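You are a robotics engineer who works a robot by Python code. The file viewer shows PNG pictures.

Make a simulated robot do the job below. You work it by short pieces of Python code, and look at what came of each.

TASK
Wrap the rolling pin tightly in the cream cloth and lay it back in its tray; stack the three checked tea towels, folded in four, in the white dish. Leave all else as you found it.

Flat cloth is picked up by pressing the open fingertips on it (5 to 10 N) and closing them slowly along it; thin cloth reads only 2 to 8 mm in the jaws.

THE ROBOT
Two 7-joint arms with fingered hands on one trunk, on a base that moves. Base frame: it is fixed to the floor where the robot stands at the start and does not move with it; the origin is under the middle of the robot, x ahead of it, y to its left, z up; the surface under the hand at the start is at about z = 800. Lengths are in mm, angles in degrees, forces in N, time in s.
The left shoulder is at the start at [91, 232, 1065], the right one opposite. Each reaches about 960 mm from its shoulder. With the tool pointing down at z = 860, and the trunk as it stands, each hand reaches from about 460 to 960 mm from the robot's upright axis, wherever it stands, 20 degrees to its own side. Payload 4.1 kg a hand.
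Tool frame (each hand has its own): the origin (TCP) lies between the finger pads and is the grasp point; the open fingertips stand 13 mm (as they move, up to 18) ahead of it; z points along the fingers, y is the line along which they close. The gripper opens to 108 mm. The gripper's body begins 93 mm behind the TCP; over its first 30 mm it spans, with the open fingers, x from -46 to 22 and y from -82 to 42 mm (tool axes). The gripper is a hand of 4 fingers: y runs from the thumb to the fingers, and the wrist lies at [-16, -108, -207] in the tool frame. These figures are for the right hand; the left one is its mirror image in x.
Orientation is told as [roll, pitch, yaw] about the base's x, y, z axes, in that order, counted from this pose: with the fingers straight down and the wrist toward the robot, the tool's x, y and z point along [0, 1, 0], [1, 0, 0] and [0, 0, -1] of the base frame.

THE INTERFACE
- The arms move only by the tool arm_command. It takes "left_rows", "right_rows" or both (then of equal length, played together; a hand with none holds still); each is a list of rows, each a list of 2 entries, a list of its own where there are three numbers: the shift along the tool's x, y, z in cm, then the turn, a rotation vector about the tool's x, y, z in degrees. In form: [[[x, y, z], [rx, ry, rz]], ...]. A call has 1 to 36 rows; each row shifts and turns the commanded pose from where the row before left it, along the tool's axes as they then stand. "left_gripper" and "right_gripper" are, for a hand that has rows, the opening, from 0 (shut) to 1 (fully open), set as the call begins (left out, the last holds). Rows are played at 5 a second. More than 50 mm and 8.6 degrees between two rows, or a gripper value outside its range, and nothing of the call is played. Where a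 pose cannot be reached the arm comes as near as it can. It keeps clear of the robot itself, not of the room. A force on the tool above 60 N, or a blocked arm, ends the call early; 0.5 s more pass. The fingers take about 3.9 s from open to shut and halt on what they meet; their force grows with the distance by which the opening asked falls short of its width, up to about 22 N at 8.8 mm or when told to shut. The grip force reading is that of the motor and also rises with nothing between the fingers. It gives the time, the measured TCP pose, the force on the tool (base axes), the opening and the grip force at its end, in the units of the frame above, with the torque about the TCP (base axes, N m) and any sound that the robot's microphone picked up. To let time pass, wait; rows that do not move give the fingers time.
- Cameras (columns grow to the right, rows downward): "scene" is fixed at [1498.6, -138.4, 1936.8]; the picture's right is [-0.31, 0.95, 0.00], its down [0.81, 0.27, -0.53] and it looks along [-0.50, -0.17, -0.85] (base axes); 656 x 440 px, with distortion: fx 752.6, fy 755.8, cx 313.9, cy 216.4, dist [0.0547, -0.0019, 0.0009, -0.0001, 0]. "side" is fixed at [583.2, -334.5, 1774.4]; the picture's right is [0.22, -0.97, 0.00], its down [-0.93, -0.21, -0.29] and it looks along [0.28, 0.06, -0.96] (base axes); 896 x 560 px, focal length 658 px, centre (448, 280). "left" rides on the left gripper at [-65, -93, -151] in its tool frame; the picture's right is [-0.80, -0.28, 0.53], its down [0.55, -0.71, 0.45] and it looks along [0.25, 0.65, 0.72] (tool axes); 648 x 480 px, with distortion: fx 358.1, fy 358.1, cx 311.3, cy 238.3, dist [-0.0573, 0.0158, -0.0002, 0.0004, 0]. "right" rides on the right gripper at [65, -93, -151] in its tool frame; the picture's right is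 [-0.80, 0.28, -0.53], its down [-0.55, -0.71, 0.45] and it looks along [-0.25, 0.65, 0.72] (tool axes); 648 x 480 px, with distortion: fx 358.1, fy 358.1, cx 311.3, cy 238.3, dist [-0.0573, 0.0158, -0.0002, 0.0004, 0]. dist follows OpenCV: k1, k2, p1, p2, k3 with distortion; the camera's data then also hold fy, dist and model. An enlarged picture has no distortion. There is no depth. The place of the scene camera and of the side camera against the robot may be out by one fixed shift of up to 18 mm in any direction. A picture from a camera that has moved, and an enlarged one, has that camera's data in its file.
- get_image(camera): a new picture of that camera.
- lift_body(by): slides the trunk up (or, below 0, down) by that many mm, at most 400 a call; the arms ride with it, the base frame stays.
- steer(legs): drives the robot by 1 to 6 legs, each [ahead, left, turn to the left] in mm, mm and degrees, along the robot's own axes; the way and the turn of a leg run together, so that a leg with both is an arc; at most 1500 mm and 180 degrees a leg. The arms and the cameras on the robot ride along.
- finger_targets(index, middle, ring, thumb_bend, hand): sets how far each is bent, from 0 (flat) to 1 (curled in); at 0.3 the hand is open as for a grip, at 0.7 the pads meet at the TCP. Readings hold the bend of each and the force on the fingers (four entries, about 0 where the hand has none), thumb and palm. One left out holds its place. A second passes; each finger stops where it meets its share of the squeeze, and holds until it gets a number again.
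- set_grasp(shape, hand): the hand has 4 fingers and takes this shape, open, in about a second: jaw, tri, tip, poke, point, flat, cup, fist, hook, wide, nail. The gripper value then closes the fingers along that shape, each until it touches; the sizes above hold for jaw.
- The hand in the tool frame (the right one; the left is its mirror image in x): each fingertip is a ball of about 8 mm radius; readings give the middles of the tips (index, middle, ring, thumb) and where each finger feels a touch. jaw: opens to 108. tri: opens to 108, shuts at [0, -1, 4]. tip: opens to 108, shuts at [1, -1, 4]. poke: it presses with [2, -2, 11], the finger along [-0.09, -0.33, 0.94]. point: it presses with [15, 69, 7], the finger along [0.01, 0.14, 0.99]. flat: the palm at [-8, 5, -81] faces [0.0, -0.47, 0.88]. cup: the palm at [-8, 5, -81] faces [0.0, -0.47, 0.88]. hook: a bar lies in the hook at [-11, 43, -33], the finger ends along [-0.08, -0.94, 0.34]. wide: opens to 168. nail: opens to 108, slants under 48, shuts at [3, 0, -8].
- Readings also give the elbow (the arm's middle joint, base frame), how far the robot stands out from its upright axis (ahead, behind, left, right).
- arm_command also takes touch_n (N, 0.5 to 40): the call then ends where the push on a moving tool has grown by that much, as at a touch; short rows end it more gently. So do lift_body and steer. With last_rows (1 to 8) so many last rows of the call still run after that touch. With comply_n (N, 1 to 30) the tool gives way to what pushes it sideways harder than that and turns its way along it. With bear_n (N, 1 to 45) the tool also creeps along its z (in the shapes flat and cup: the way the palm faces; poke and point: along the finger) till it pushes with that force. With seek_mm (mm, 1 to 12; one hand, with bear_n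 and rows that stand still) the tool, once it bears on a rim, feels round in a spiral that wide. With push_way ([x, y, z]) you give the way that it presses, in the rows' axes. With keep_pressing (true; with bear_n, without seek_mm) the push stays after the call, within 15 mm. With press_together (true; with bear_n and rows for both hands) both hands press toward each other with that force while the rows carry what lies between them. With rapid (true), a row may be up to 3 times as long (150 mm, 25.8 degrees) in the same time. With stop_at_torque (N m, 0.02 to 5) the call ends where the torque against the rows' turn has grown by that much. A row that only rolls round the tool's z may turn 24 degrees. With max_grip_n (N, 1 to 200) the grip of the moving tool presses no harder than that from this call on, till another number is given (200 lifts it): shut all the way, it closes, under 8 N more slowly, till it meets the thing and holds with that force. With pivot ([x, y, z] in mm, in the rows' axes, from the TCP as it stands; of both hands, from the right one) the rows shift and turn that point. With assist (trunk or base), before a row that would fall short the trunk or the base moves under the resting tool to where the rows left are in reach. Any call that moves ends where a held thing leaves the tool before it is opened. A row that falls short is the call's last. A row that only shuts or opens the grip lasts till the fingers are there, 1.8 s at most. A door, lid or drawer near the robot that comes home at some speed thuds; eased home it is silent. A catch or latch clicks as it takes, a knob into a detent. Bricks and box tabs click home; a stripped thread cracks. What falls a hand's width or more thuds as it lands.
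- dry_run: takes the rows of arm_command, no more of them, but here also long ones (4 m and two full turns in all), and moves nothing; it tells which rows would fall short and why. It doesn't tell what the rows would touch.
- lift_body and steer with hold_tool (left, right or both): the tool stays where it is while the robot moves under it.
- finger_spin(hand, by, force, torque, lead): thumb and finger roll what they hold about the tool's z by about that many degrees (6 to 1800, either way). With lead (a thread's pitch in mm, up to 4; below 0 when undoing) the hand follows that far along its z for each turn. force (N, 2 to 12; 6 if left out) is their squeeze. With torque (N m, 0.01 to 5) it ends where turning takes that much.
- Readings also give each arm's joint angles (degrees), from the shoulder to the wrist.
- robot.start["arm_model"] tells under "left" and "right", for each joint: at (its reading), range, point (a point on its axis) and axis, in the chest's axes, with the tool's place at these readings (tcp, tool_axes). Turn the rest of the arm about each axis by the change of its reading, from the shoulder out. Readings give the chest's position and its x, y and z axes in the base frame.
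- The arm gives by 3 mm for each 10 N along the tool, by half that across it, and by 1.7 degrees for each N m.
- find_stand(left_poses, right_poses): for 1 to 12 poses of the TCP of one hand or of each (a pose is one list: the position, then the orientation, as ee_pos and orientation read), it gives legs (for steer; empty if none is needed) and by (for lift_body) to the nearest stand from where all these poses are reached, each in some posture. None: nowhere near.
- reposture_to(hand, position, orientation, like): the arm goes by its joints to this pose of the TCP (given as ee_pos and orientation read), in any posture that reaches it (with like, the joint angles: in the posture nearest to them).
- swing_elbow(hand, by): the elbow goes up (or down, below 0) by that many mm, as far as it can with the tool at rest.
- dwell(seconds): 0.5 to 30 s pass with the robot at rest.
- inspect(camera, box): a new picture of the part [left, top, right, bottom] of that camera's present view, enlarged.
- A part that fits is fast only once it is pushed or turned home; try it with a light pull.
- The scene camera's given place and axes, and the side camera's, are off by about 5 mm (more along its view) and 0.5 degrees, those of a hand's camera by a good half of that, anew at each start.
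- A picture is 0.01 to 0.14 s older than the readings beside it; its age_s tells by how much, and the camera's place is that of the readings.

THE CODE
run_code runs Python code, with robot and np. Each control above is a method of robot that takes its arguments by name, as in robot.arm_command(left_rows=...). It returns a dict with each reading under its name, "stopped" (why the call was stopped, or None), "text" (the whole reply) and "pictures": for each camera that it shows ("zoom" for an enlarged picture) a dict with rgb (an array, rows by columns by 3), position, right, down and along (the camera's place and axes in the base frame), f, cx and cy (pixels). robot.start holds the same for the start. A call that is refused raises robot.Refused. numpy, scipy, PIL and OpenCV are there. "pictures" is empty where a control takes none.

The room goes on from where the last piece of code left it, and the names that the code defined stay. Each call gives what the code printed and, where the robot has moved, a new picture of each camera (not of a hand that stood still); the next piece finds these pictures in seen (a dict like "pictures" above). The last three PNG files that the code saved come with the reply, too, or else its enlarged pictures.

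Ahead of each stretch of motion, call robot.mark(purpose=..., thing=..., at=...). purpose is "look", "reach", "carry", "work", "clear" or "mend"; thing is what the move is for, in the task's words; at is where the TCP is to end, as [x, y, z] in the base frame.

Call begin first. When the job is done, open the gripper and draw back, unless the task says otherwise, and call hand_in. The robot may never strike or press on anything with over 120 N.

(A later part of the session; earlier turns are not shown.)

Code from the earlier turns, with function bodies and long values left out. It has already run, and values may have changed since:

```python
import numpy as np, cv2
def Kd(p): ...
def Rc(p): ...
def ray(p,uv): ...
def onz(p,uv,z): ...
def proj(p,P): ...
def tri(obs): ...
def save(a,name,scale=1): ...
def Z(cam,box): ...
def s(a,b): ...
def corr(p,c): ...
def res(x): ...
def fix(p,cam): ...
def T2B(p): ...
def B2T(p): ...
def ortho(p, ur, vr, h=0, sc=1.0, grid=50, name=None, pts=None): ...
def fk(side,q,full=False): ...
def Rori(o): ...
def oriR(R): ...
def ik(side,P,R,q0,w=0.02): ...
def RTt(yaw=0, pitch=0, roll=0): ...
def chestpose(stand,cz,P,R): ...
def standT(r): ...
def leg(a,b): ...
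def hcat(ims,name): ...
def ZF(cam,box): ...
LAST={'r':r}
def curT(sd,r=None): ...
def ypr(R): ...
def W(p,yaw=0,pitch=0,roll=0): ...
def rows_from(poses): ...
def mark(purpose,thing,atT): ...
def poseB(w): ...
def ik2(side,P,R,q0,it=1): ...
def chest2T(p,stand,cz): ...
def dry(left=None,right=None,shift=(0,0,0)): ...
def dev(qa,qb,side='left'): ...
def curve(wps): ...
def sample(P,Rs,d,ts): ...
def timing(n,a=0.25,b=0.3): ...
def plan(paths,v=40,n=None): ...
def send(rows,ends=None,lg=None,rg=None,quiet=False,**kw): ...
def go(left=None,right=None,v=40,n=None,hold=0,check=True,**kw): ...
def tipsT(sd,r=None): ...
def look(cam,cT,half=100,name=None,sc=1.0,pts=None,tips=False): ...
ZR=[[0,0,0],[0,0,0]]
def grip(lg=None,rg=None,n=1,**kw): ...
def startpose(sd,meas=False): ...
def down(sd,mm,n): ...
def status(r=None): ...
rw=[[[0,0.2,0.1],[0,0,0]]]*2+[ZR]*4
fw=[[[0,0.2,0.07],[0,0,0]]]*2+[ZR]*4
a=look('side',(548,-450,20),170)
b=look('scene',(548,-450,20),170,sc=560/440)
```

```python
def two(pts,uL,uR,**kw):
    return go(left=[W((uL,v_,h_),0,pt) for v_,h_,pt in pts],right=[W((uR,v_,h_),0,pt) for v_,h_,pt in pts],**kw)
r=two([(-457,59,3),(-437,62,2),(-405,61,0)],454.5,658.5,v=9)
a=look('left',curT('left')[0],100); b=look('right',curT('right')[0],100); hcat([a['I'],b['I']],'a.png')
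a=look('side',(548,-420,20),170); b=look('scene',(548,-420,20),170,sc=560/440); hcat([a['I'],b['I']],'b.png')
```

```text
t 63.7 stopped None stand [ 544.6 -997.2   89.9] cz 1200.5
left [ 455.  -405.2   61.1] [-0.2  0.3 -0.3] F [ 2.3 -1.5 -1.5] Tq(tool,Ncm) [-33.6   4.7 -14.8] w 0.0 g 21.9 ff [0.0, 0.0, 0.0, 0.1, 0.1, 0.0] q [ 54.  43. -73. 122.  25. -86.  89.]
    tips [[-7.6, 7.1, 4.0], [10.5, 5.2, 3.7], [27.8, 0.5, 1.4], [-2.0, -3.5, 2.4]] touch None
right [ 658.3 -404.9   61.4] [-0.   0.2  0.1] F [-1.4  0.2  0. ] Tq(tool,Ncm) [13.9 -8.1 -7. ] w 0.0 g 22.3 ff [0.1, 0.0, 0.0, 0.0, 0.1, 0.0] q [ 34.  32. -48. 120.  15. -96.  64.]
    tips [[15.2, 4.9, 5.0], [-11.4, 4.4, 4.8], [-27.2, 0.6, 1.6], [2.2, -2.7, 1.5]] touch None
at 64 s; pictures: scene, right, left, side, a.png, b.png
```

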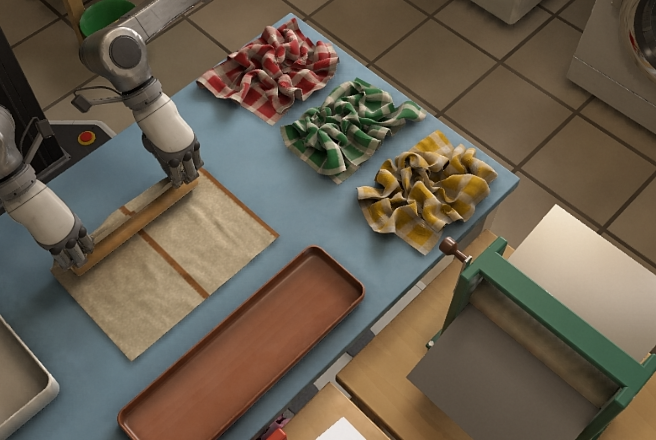

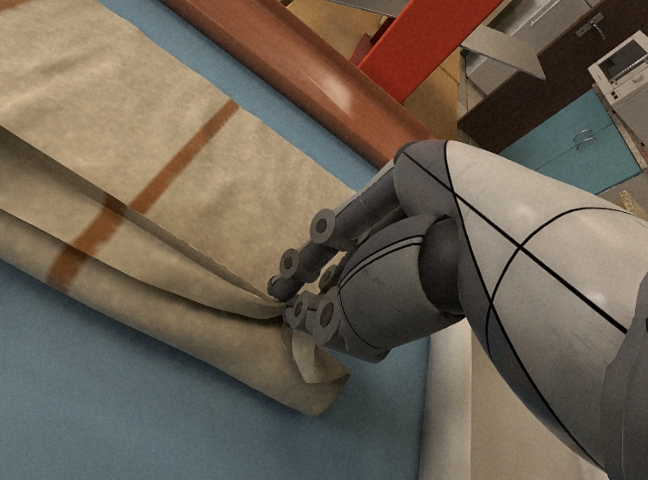

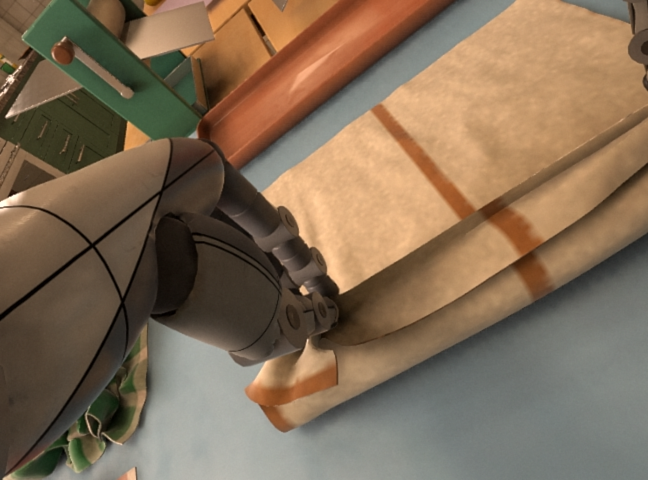

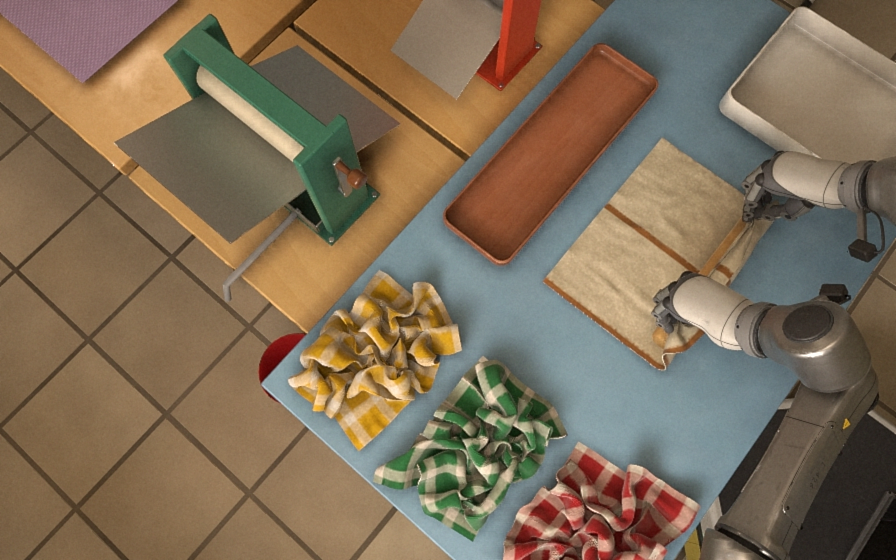

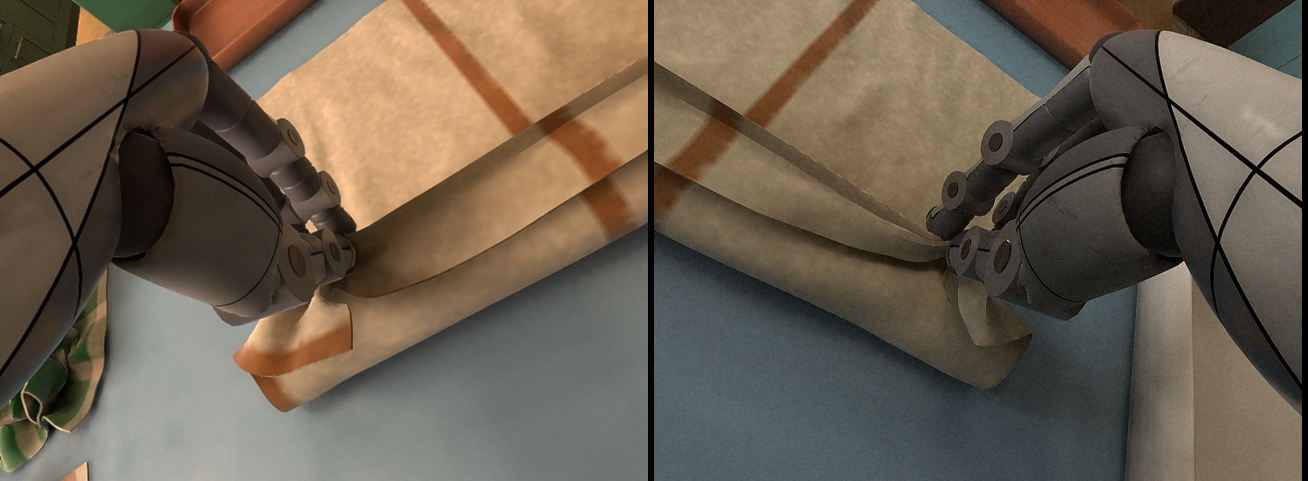

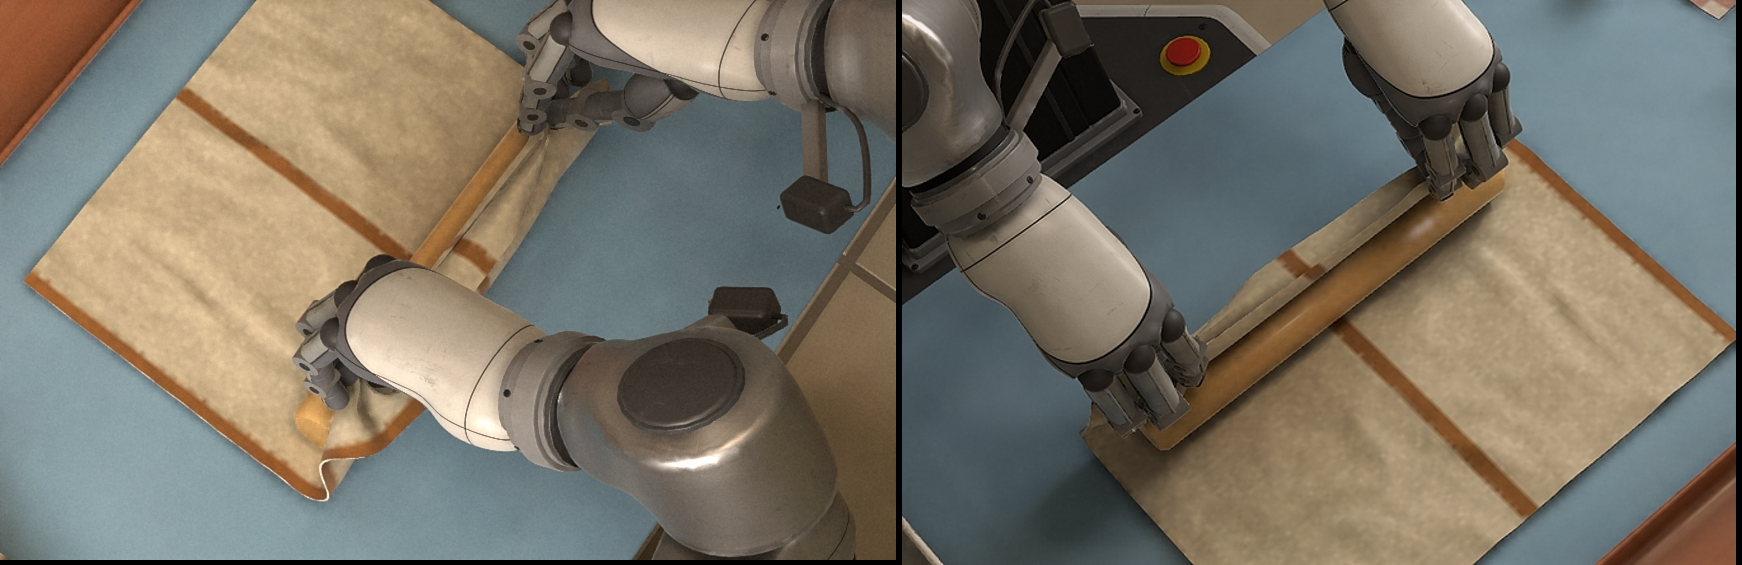

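```python
a=look('side',(548,-380,20),220); b=look('scene',(548,-380,20),220)
hcat([ortho(p,(360,740),(-500,-200),h=21,sc=2.2,grid=20) for p in (a,b)],'a.png')
```

```text
at 64 s; pictures: a.png
```

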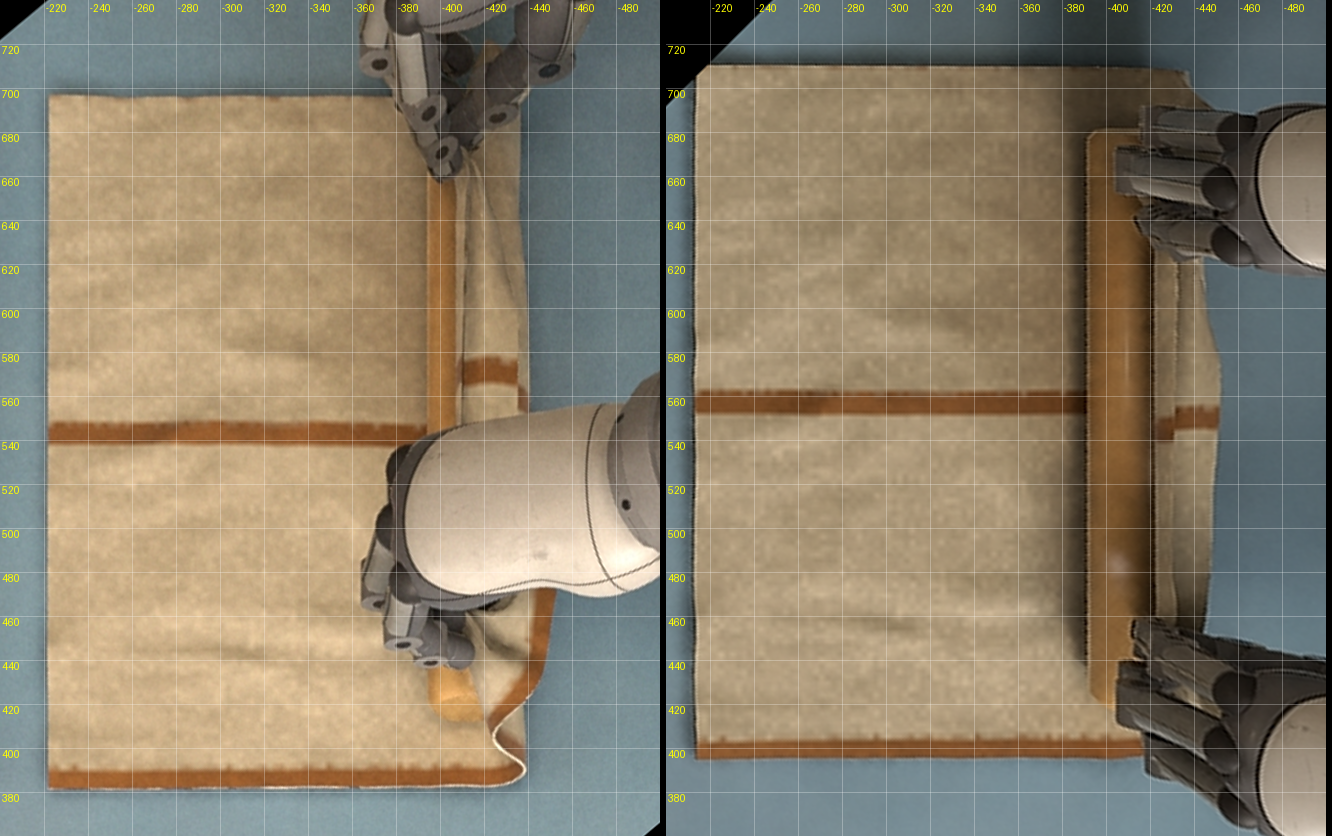

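```python
r=two([(-385,58,-1),(-366,49,-3),(-353,37,-5)],455,658.3,v=9)
a=look('left',curT('left')[0],100); b=look('right',curT('right')[0],100); hcat([a['I'],b['I']],'a.png')
a=look('side',(548,-380,20),170); b=look('scene',(548,-380,20),170,sc=560/440); hcat([a['I'],b['I']],'b.png')
```

```text
t 66.2 stopped None stand [ 544.6 -997.2   89.9] cz 1200.5
left [ 455.1 -352.3   36.9] [-0.1 -4.9  0.1] F [ 3.2 -0.4  0.9] Tq(tool,Ncm) [  3.2   9.7 -12.9] w 0.0 g 22.1 ff [0.0, 0.0, 0.0, 0.0, 0.1, 0.1] q [ 56.  40. -72. 108.  33. -80.  82.]
    tips [[-7.2, 8.4, 4.1], [10.5, 5.2, 3.7], [27.8, 0.5, 1.4], [-2.0, -3.5, 2.4]] touch None
right [ 658.7 -353.5   36.6] [-0.2 -5.2 -0.2] F [-1.8  0.2  0. ] Tq(tool,Ncm) [ 22.3   1.1 -11.2] w 0.0 g 22.4 ff [0.1, 0.0, 0.1, 0.0, 0.0, 0.0] q [ 39.  29. -47. 107.  22. -91.  60.]
    tips [[15.2, 4.9, 5.0], [-11.4, 4.4, 4.8], [-27.2, 0.6, 1.6], [2.2, -2.7, 1.5]] touch None
at 66 s; pictures: scene, right, left, side, a.png, b.png
```

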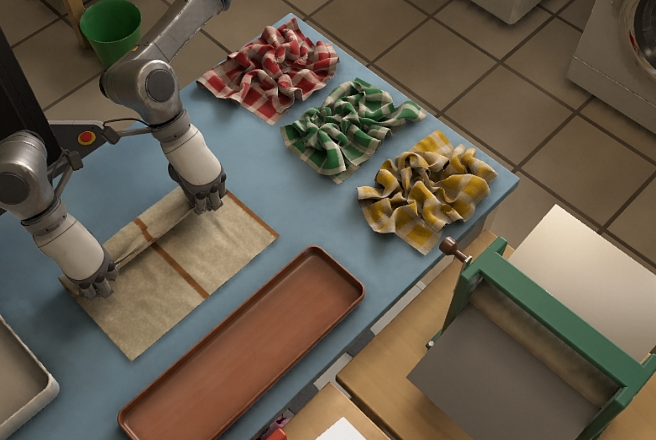

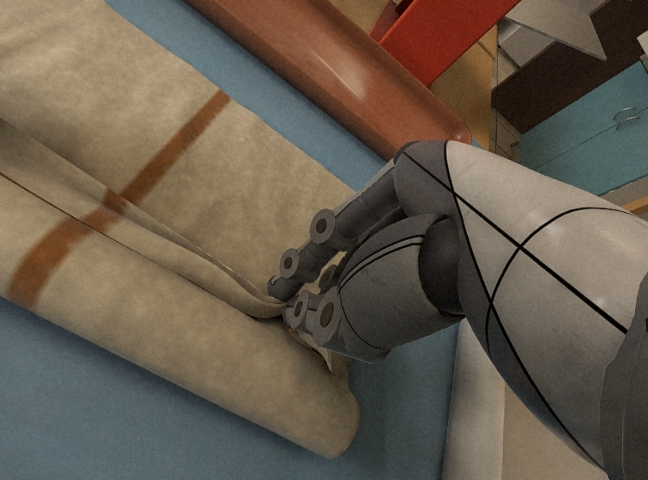

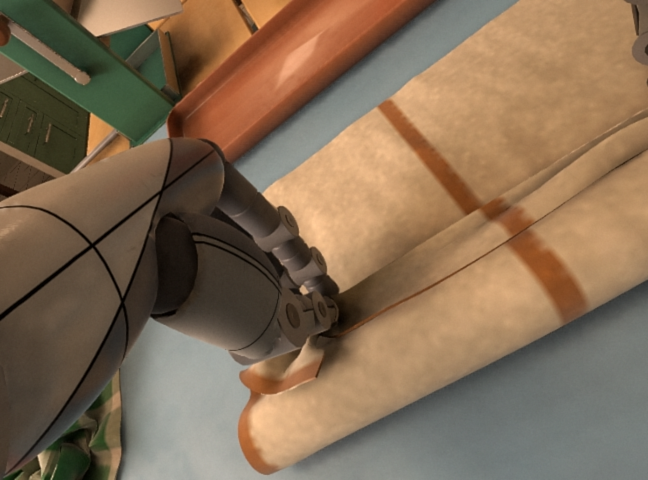

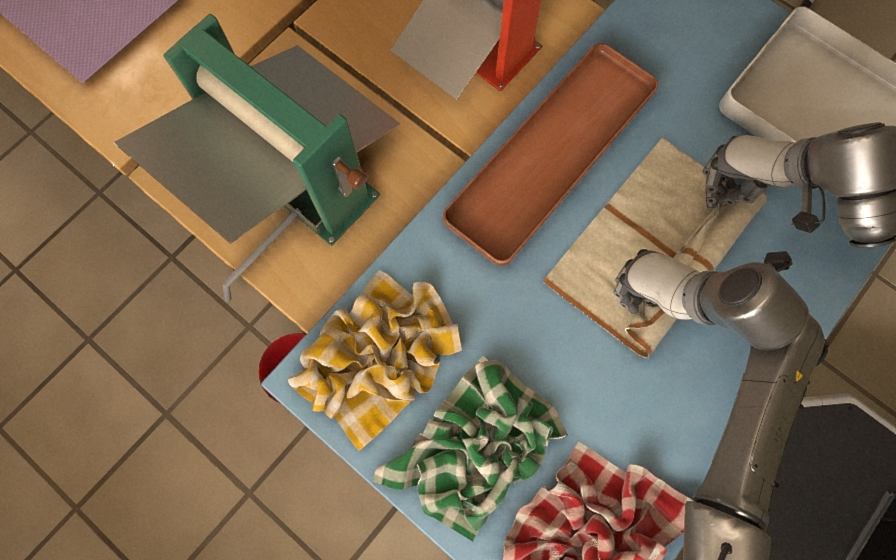

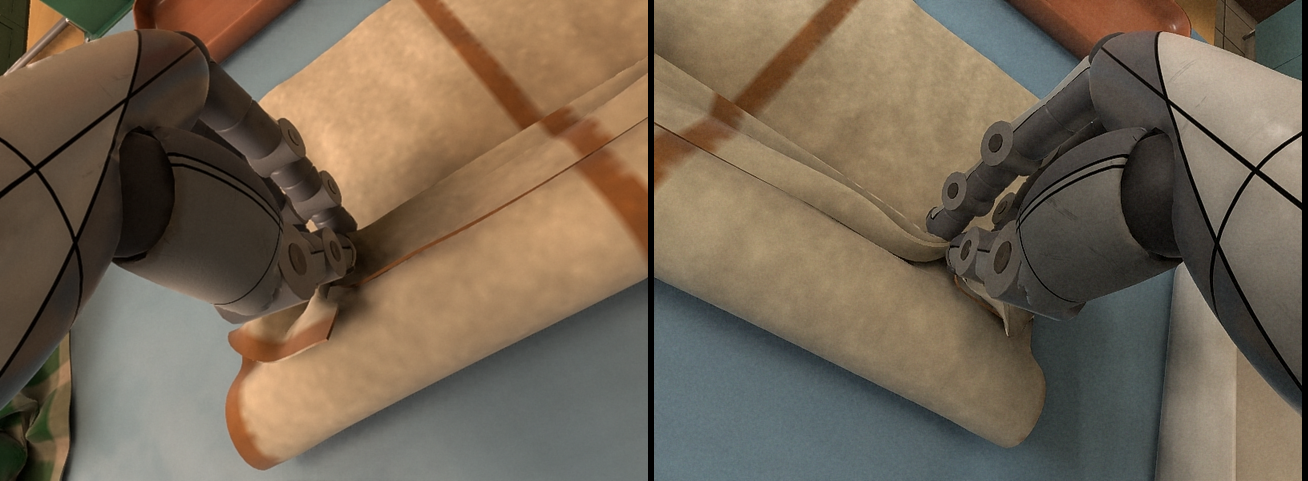

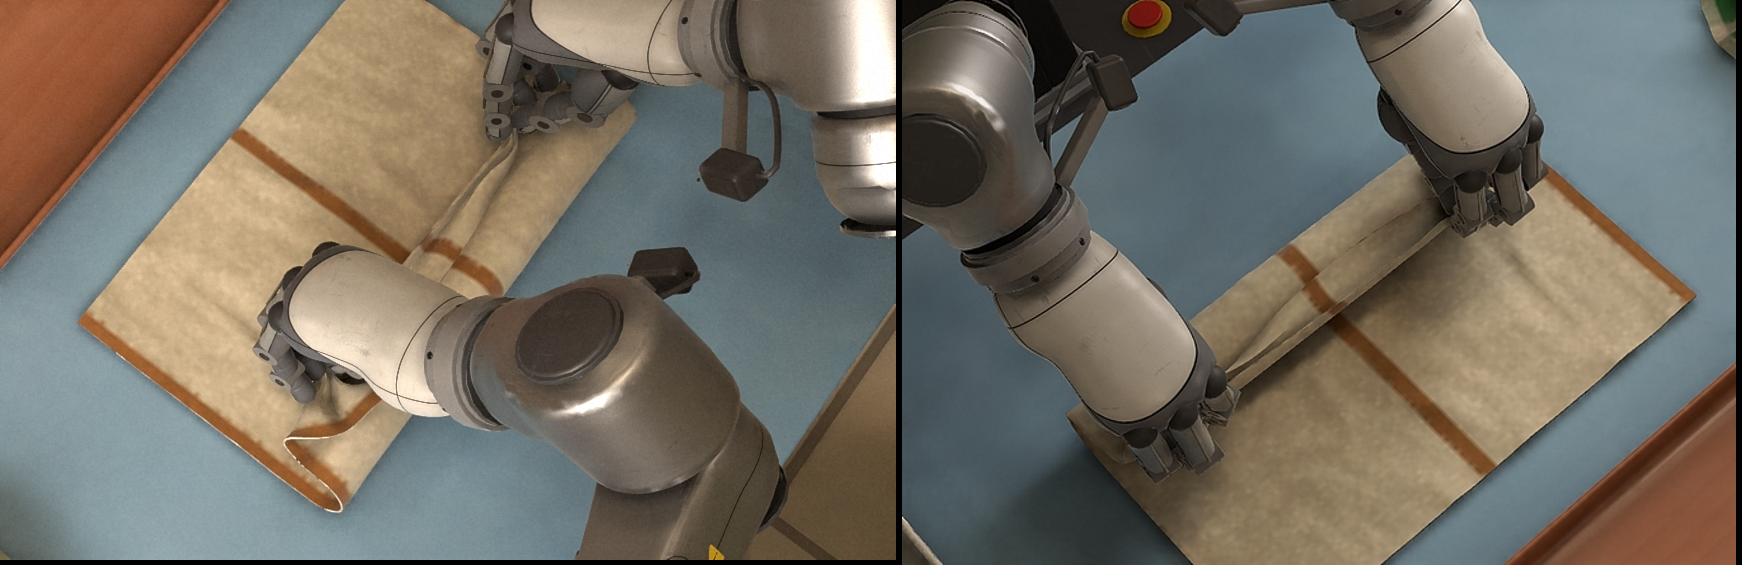

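```python
a=look('side',(548,-380,20),220); b=look('scene',(548,-380,20),220)
hcat([ortho(p,(360,740),(-460,-200),h=21,sc=2.2,grid=20) for p in (a,b)],'a.png')
a=look('side',(410,-380,20),60); b=look('scene',(690,-380,20),70,sc=560/440); hcat([a['I'],b['I']],'b.png')
```

```text
at 66 s; pictures: a.png, b.png
```

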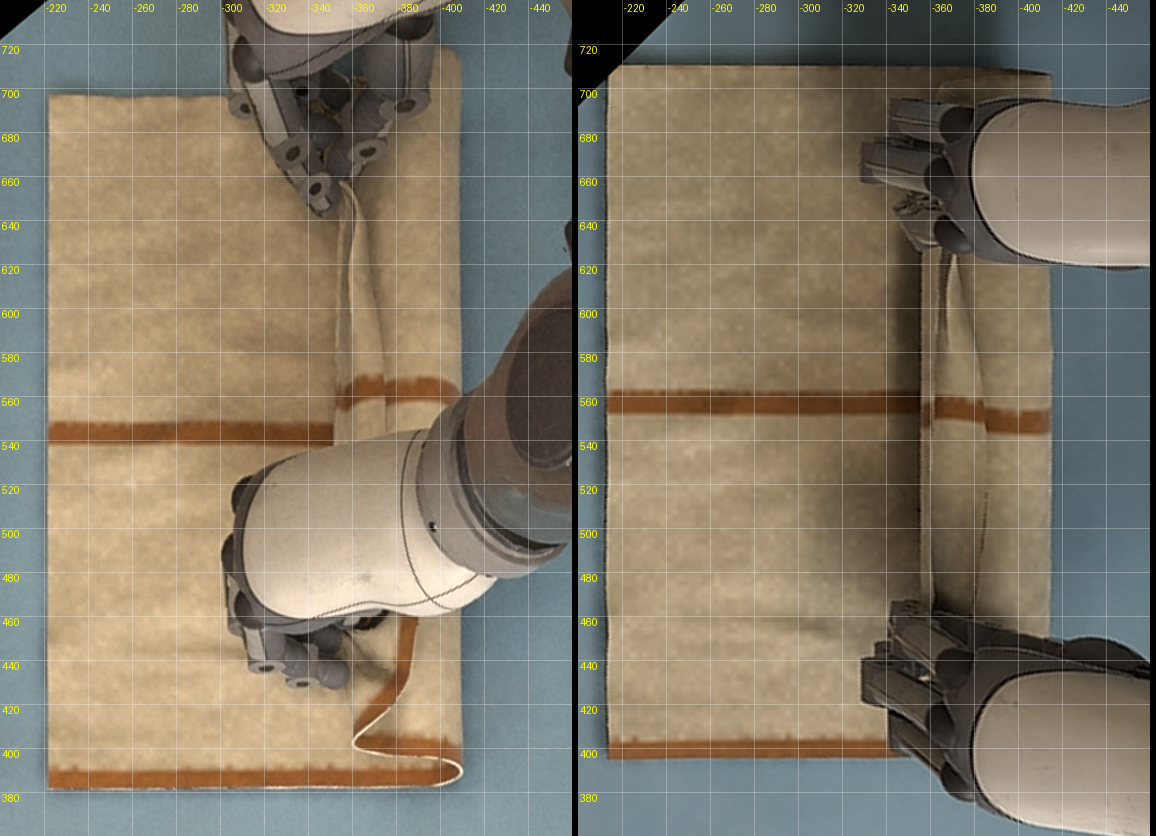

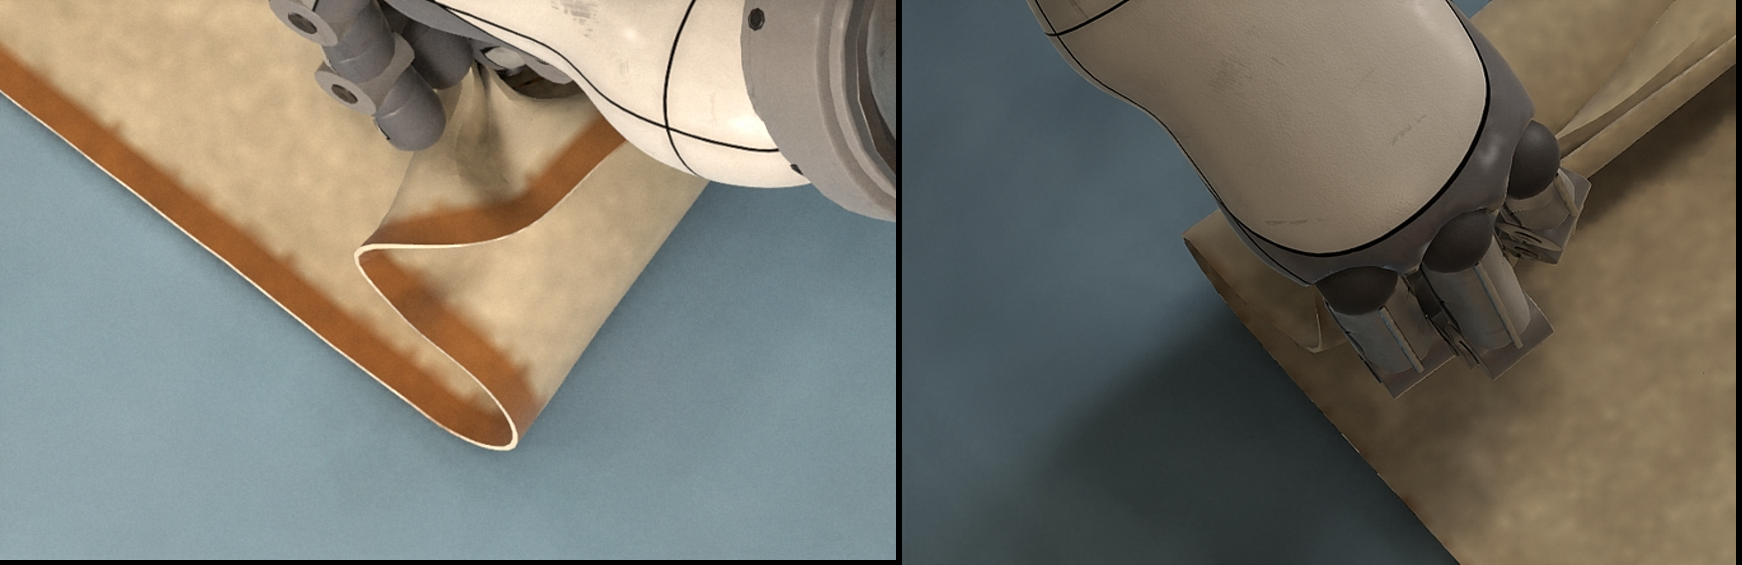

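```python
mark('clear','cream cloth',(658,-345,95))
r=two([(-342,38,-5)],455,658.5,n=4,hold=1,lg=0.2,rg=0.2,quiet=True)
r=two([(-338,60,-2),(-345,95,8)],450,655,v=16)
a=look('left',(470,-370,20),110); b=look('right',(640,-370,20),110); hcat([a['I'],b['I']],'a.png')
a=look('side',(548,-380,20),170); b=look('scene',(548,-380,20),170,sc=560/440); hcat([a['I'],b['I']],'b.png')
```

```text
t 69.1 stopped None stand [ 544.6 -997.2   89.9] cz 1200.3
left [ 449.7 -344.4   95.2] [ 0.1  8.1 -0.1] F [ 0.5  0.4 -0.3] Tq(tool,Ncm) [11.7 31.6  6.5] w 22.2 g 0.0 ff [0.0, 0.0, 0.1, 0.0, 0.1, 0.0] q [ 56.  43. -72. 116.  21. -82.  86.]
    tips [[-7.9, 18.6, 4.1], [10.0, 18.8, 4.9], [26.9, 18.8, 1.1], [0.6, -20.5, 2.9]] touch None
right [ 654.4 -345.1   95.1] [0.3 8.  0.1] F [-0.2  0.1  0. ] Tq(tool,Ncm) [ 7.1 20.6  4.9] w 21.0 g 0.0 ff [0.0, 0.1, 0.0, 0.1, 0.0, 0.0] q [ 39.  31. -48. 115.  12. -90.  62.]
    tips [[9.2, 18.2, 3.6], [-10.3, 17.8, 4.0], [-26.7, 19.0, -0.4], [-0.4, -19.4, 2.8]] touch None
at 69 s; pictures: scene, right, left, side, a.png, b.png
```

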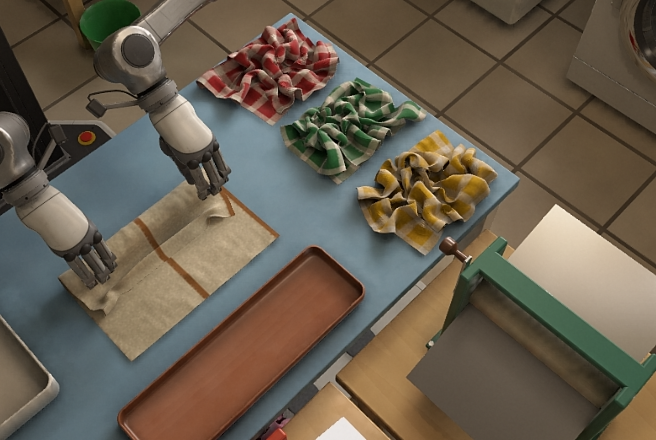

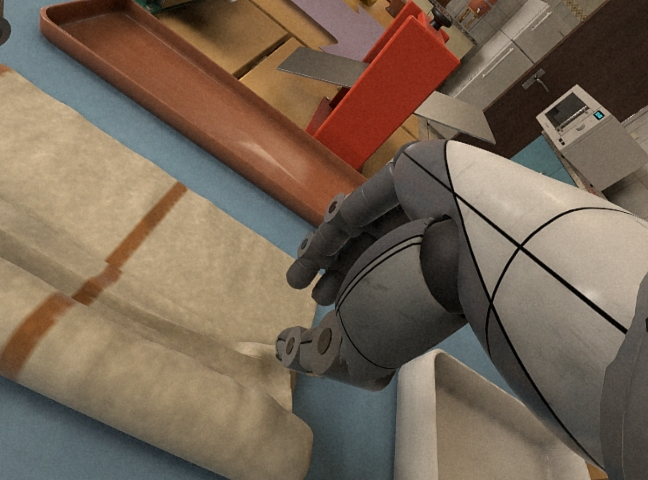

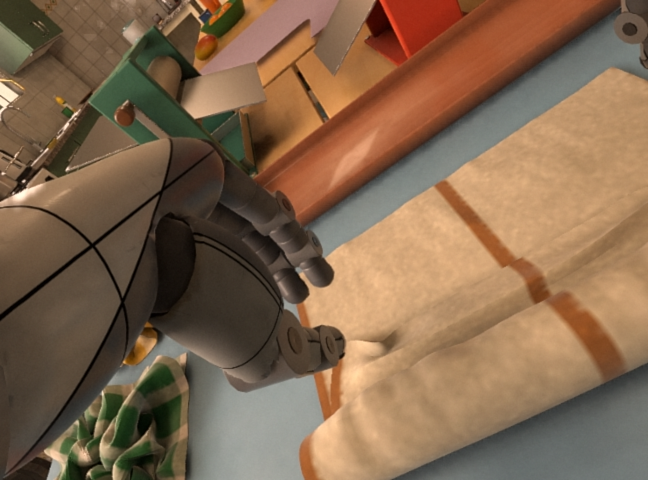

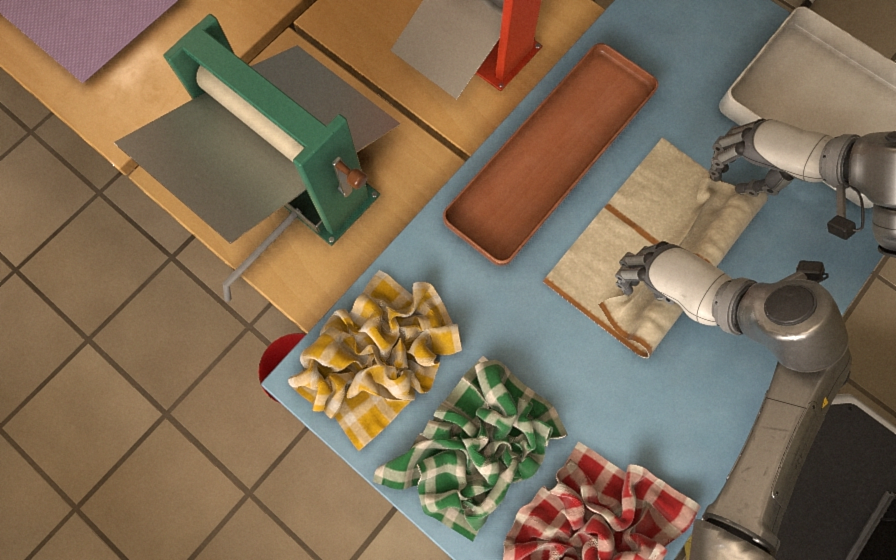

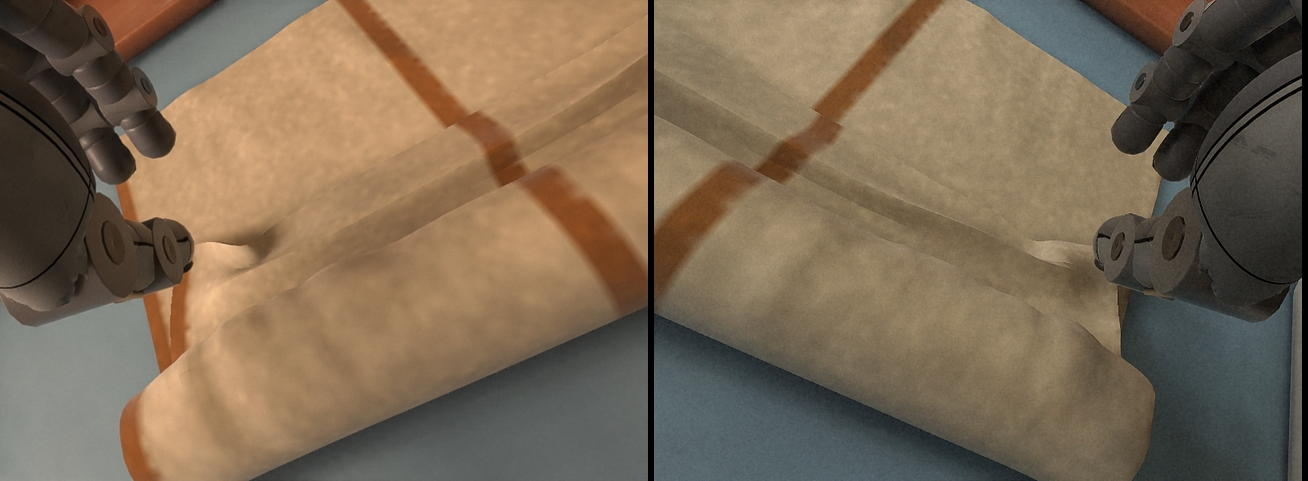

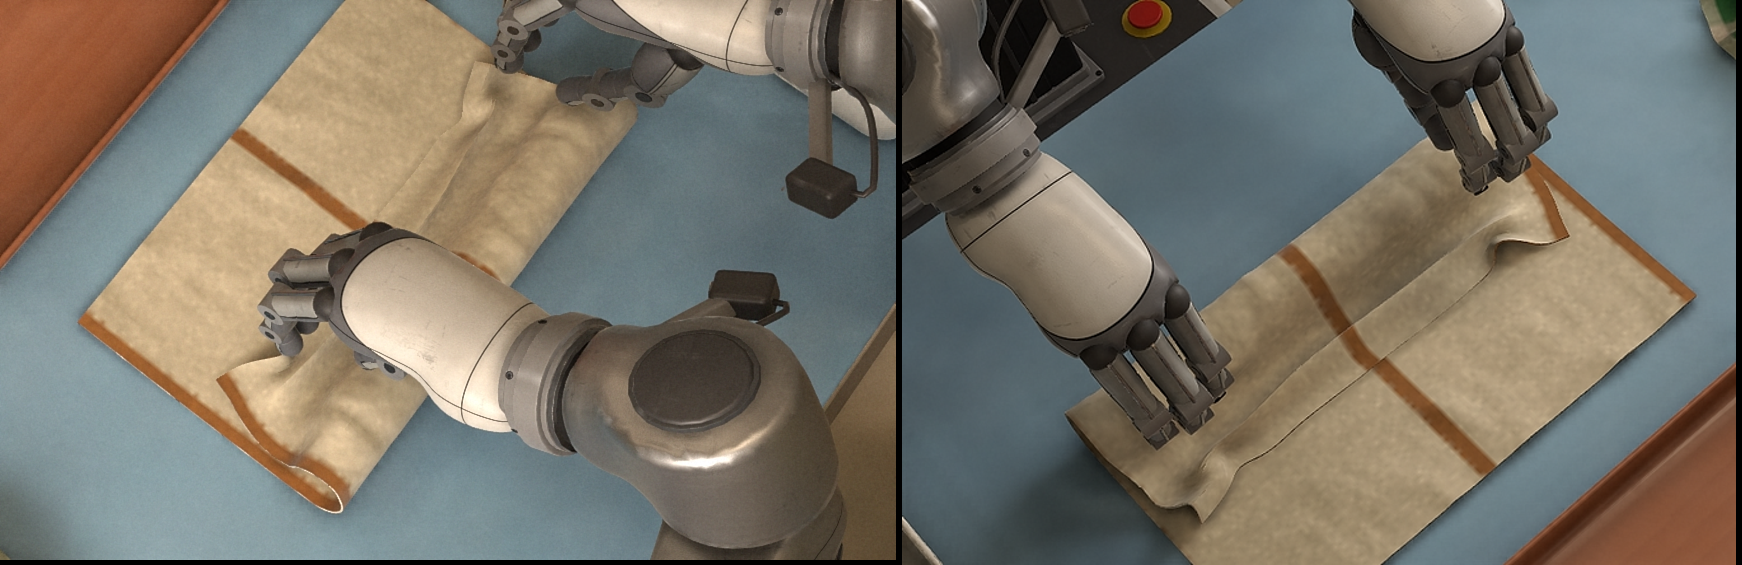

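```python
mark('reach','rolling pin',(640,-450,20))
r=robot.set_grasp(shape='flat',hand='left'); LAST['r']=r
r=robot.set_grasp(shape='flat',hand='right'); LAST['r']=r; status()
print(r['left_bend'],r['right_bend'])
for sd in('left','right'):
    t_=np.array(r[sd+'_fingertips']); print(sd,'f',t_@[0,.883,.469],'n',t_@[0,-.469,.883])
a=look('side',curT('right')[0]+[0,0,60],150,tips=True); b=look('scene',(548,-330,140),200,sc=560/440,tips=True); hcat([a['I'],b['I']],'b.png')
```

```text
t 70.9 stopped None stand [ 544.6 -997.2   89.9] cz 1200.3
left [ 449.8 -344.5   95.2] [ 0.1  8.  -0.1] F [ 0.6  0.6 -0.1] Tq(tool,Ncm) [15.7 32.9  6.6] w 0.0 g 0.1 ff [0.1, 0.0, 0.0, 0.1, 0.0, 0.0] q [ 56.  43. -72. 116.  21. -82.  86.]
    tips [[-11.7, 100.8, -22.4], [10.9, 115.4, -20.4], [35.0, 104.8, -25.3], [-13.9, 53.6, -29.7]] touch None
right [ 654.6 -345.1   95.2] [0.2 7.9 0.1] F [-0.2  0.2 -0.1] Tq(tool,Ncm) [ 6.2 20.9  5.9] w 103.8 g 0.0 ff [0.0, 0.1, 0.0, 0.1, 0.1, 0.0] q [ 39.  31. -48. 115.  12. -90.  62.]
    tips [[12.7, 99.5, -20.5], [-10.4, 112.4, -18.3], [-35.4, 102.7, -23.3], [13.5, 49.0, -25.4]] touch None
[0.01, 0.0, 0.0, 0.3] [0.05, 0.01, 0.02, 0.31]
left f [78.5 92.3 80.7 33.4] n [-67.1 -72.1 -71.5 -51.4]
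right f [78.2 90.7 79.8 31.4] n [-64.8 -68.9 -68.7 -45.4]
at 71 s; pictures: scene, right, left, side, b.png
```

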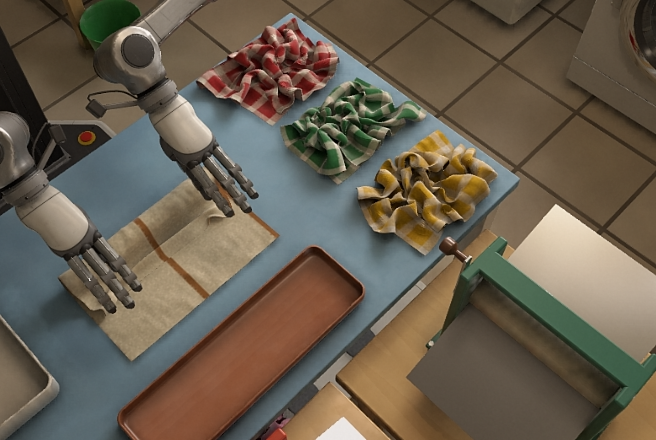

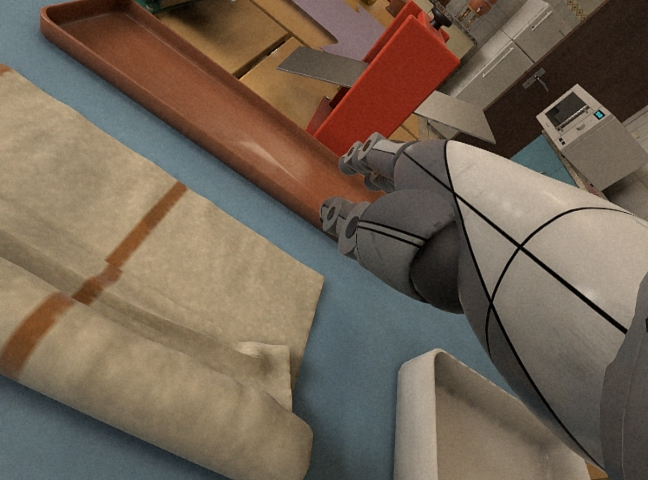

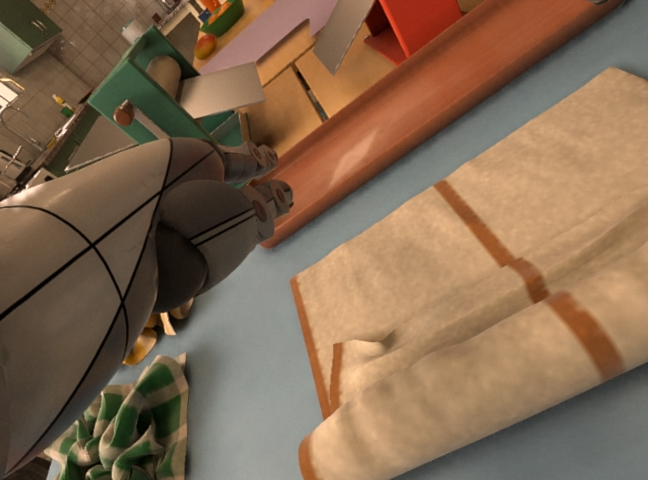

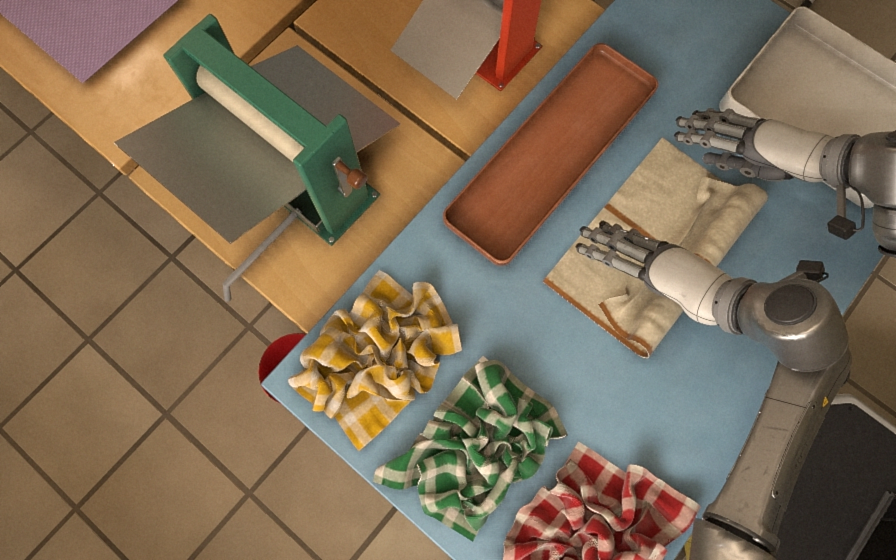

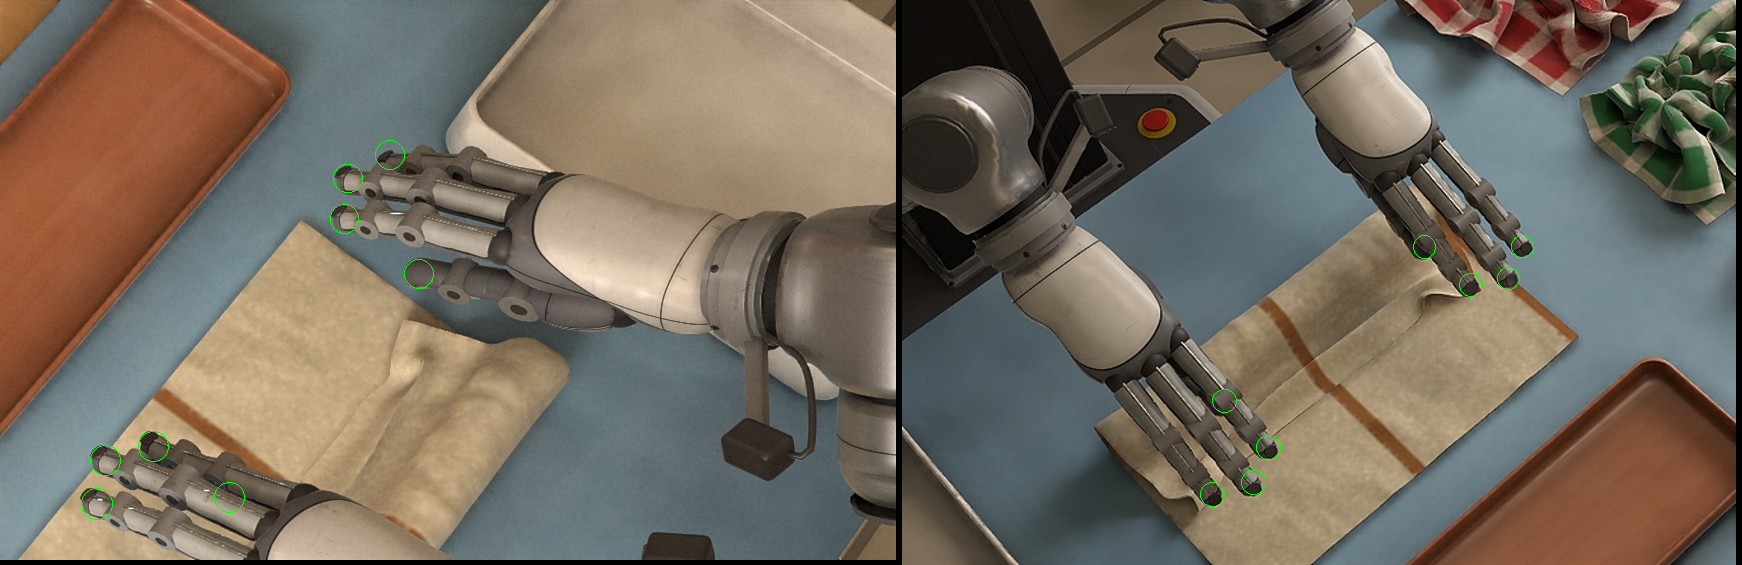

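```python
def toolpt(sd,q):
    p,R=curT(sd); return p+R@np.array(q,float)
def totool(sd,X):
    p,R=curT(sd); q=R.T@(np.array(X)-p); return np.array([q[0],q@[0,.883,.469],q@[0,-.469,.883]])
c=toolpt('left',(10,55,-55))
za=look('side',c,75,name='a.png',tips=True,sc=1.3); zb=look('scene',c,75,name='b.png',sc=1.7,tips=True)
c=toolpt('right',(0,30,-55)); zc=look('side',c,90,name='c.png',tips=True,sc=1.3)
```

```text
at 71 s; pictures: a.png, b.png, c.png
```

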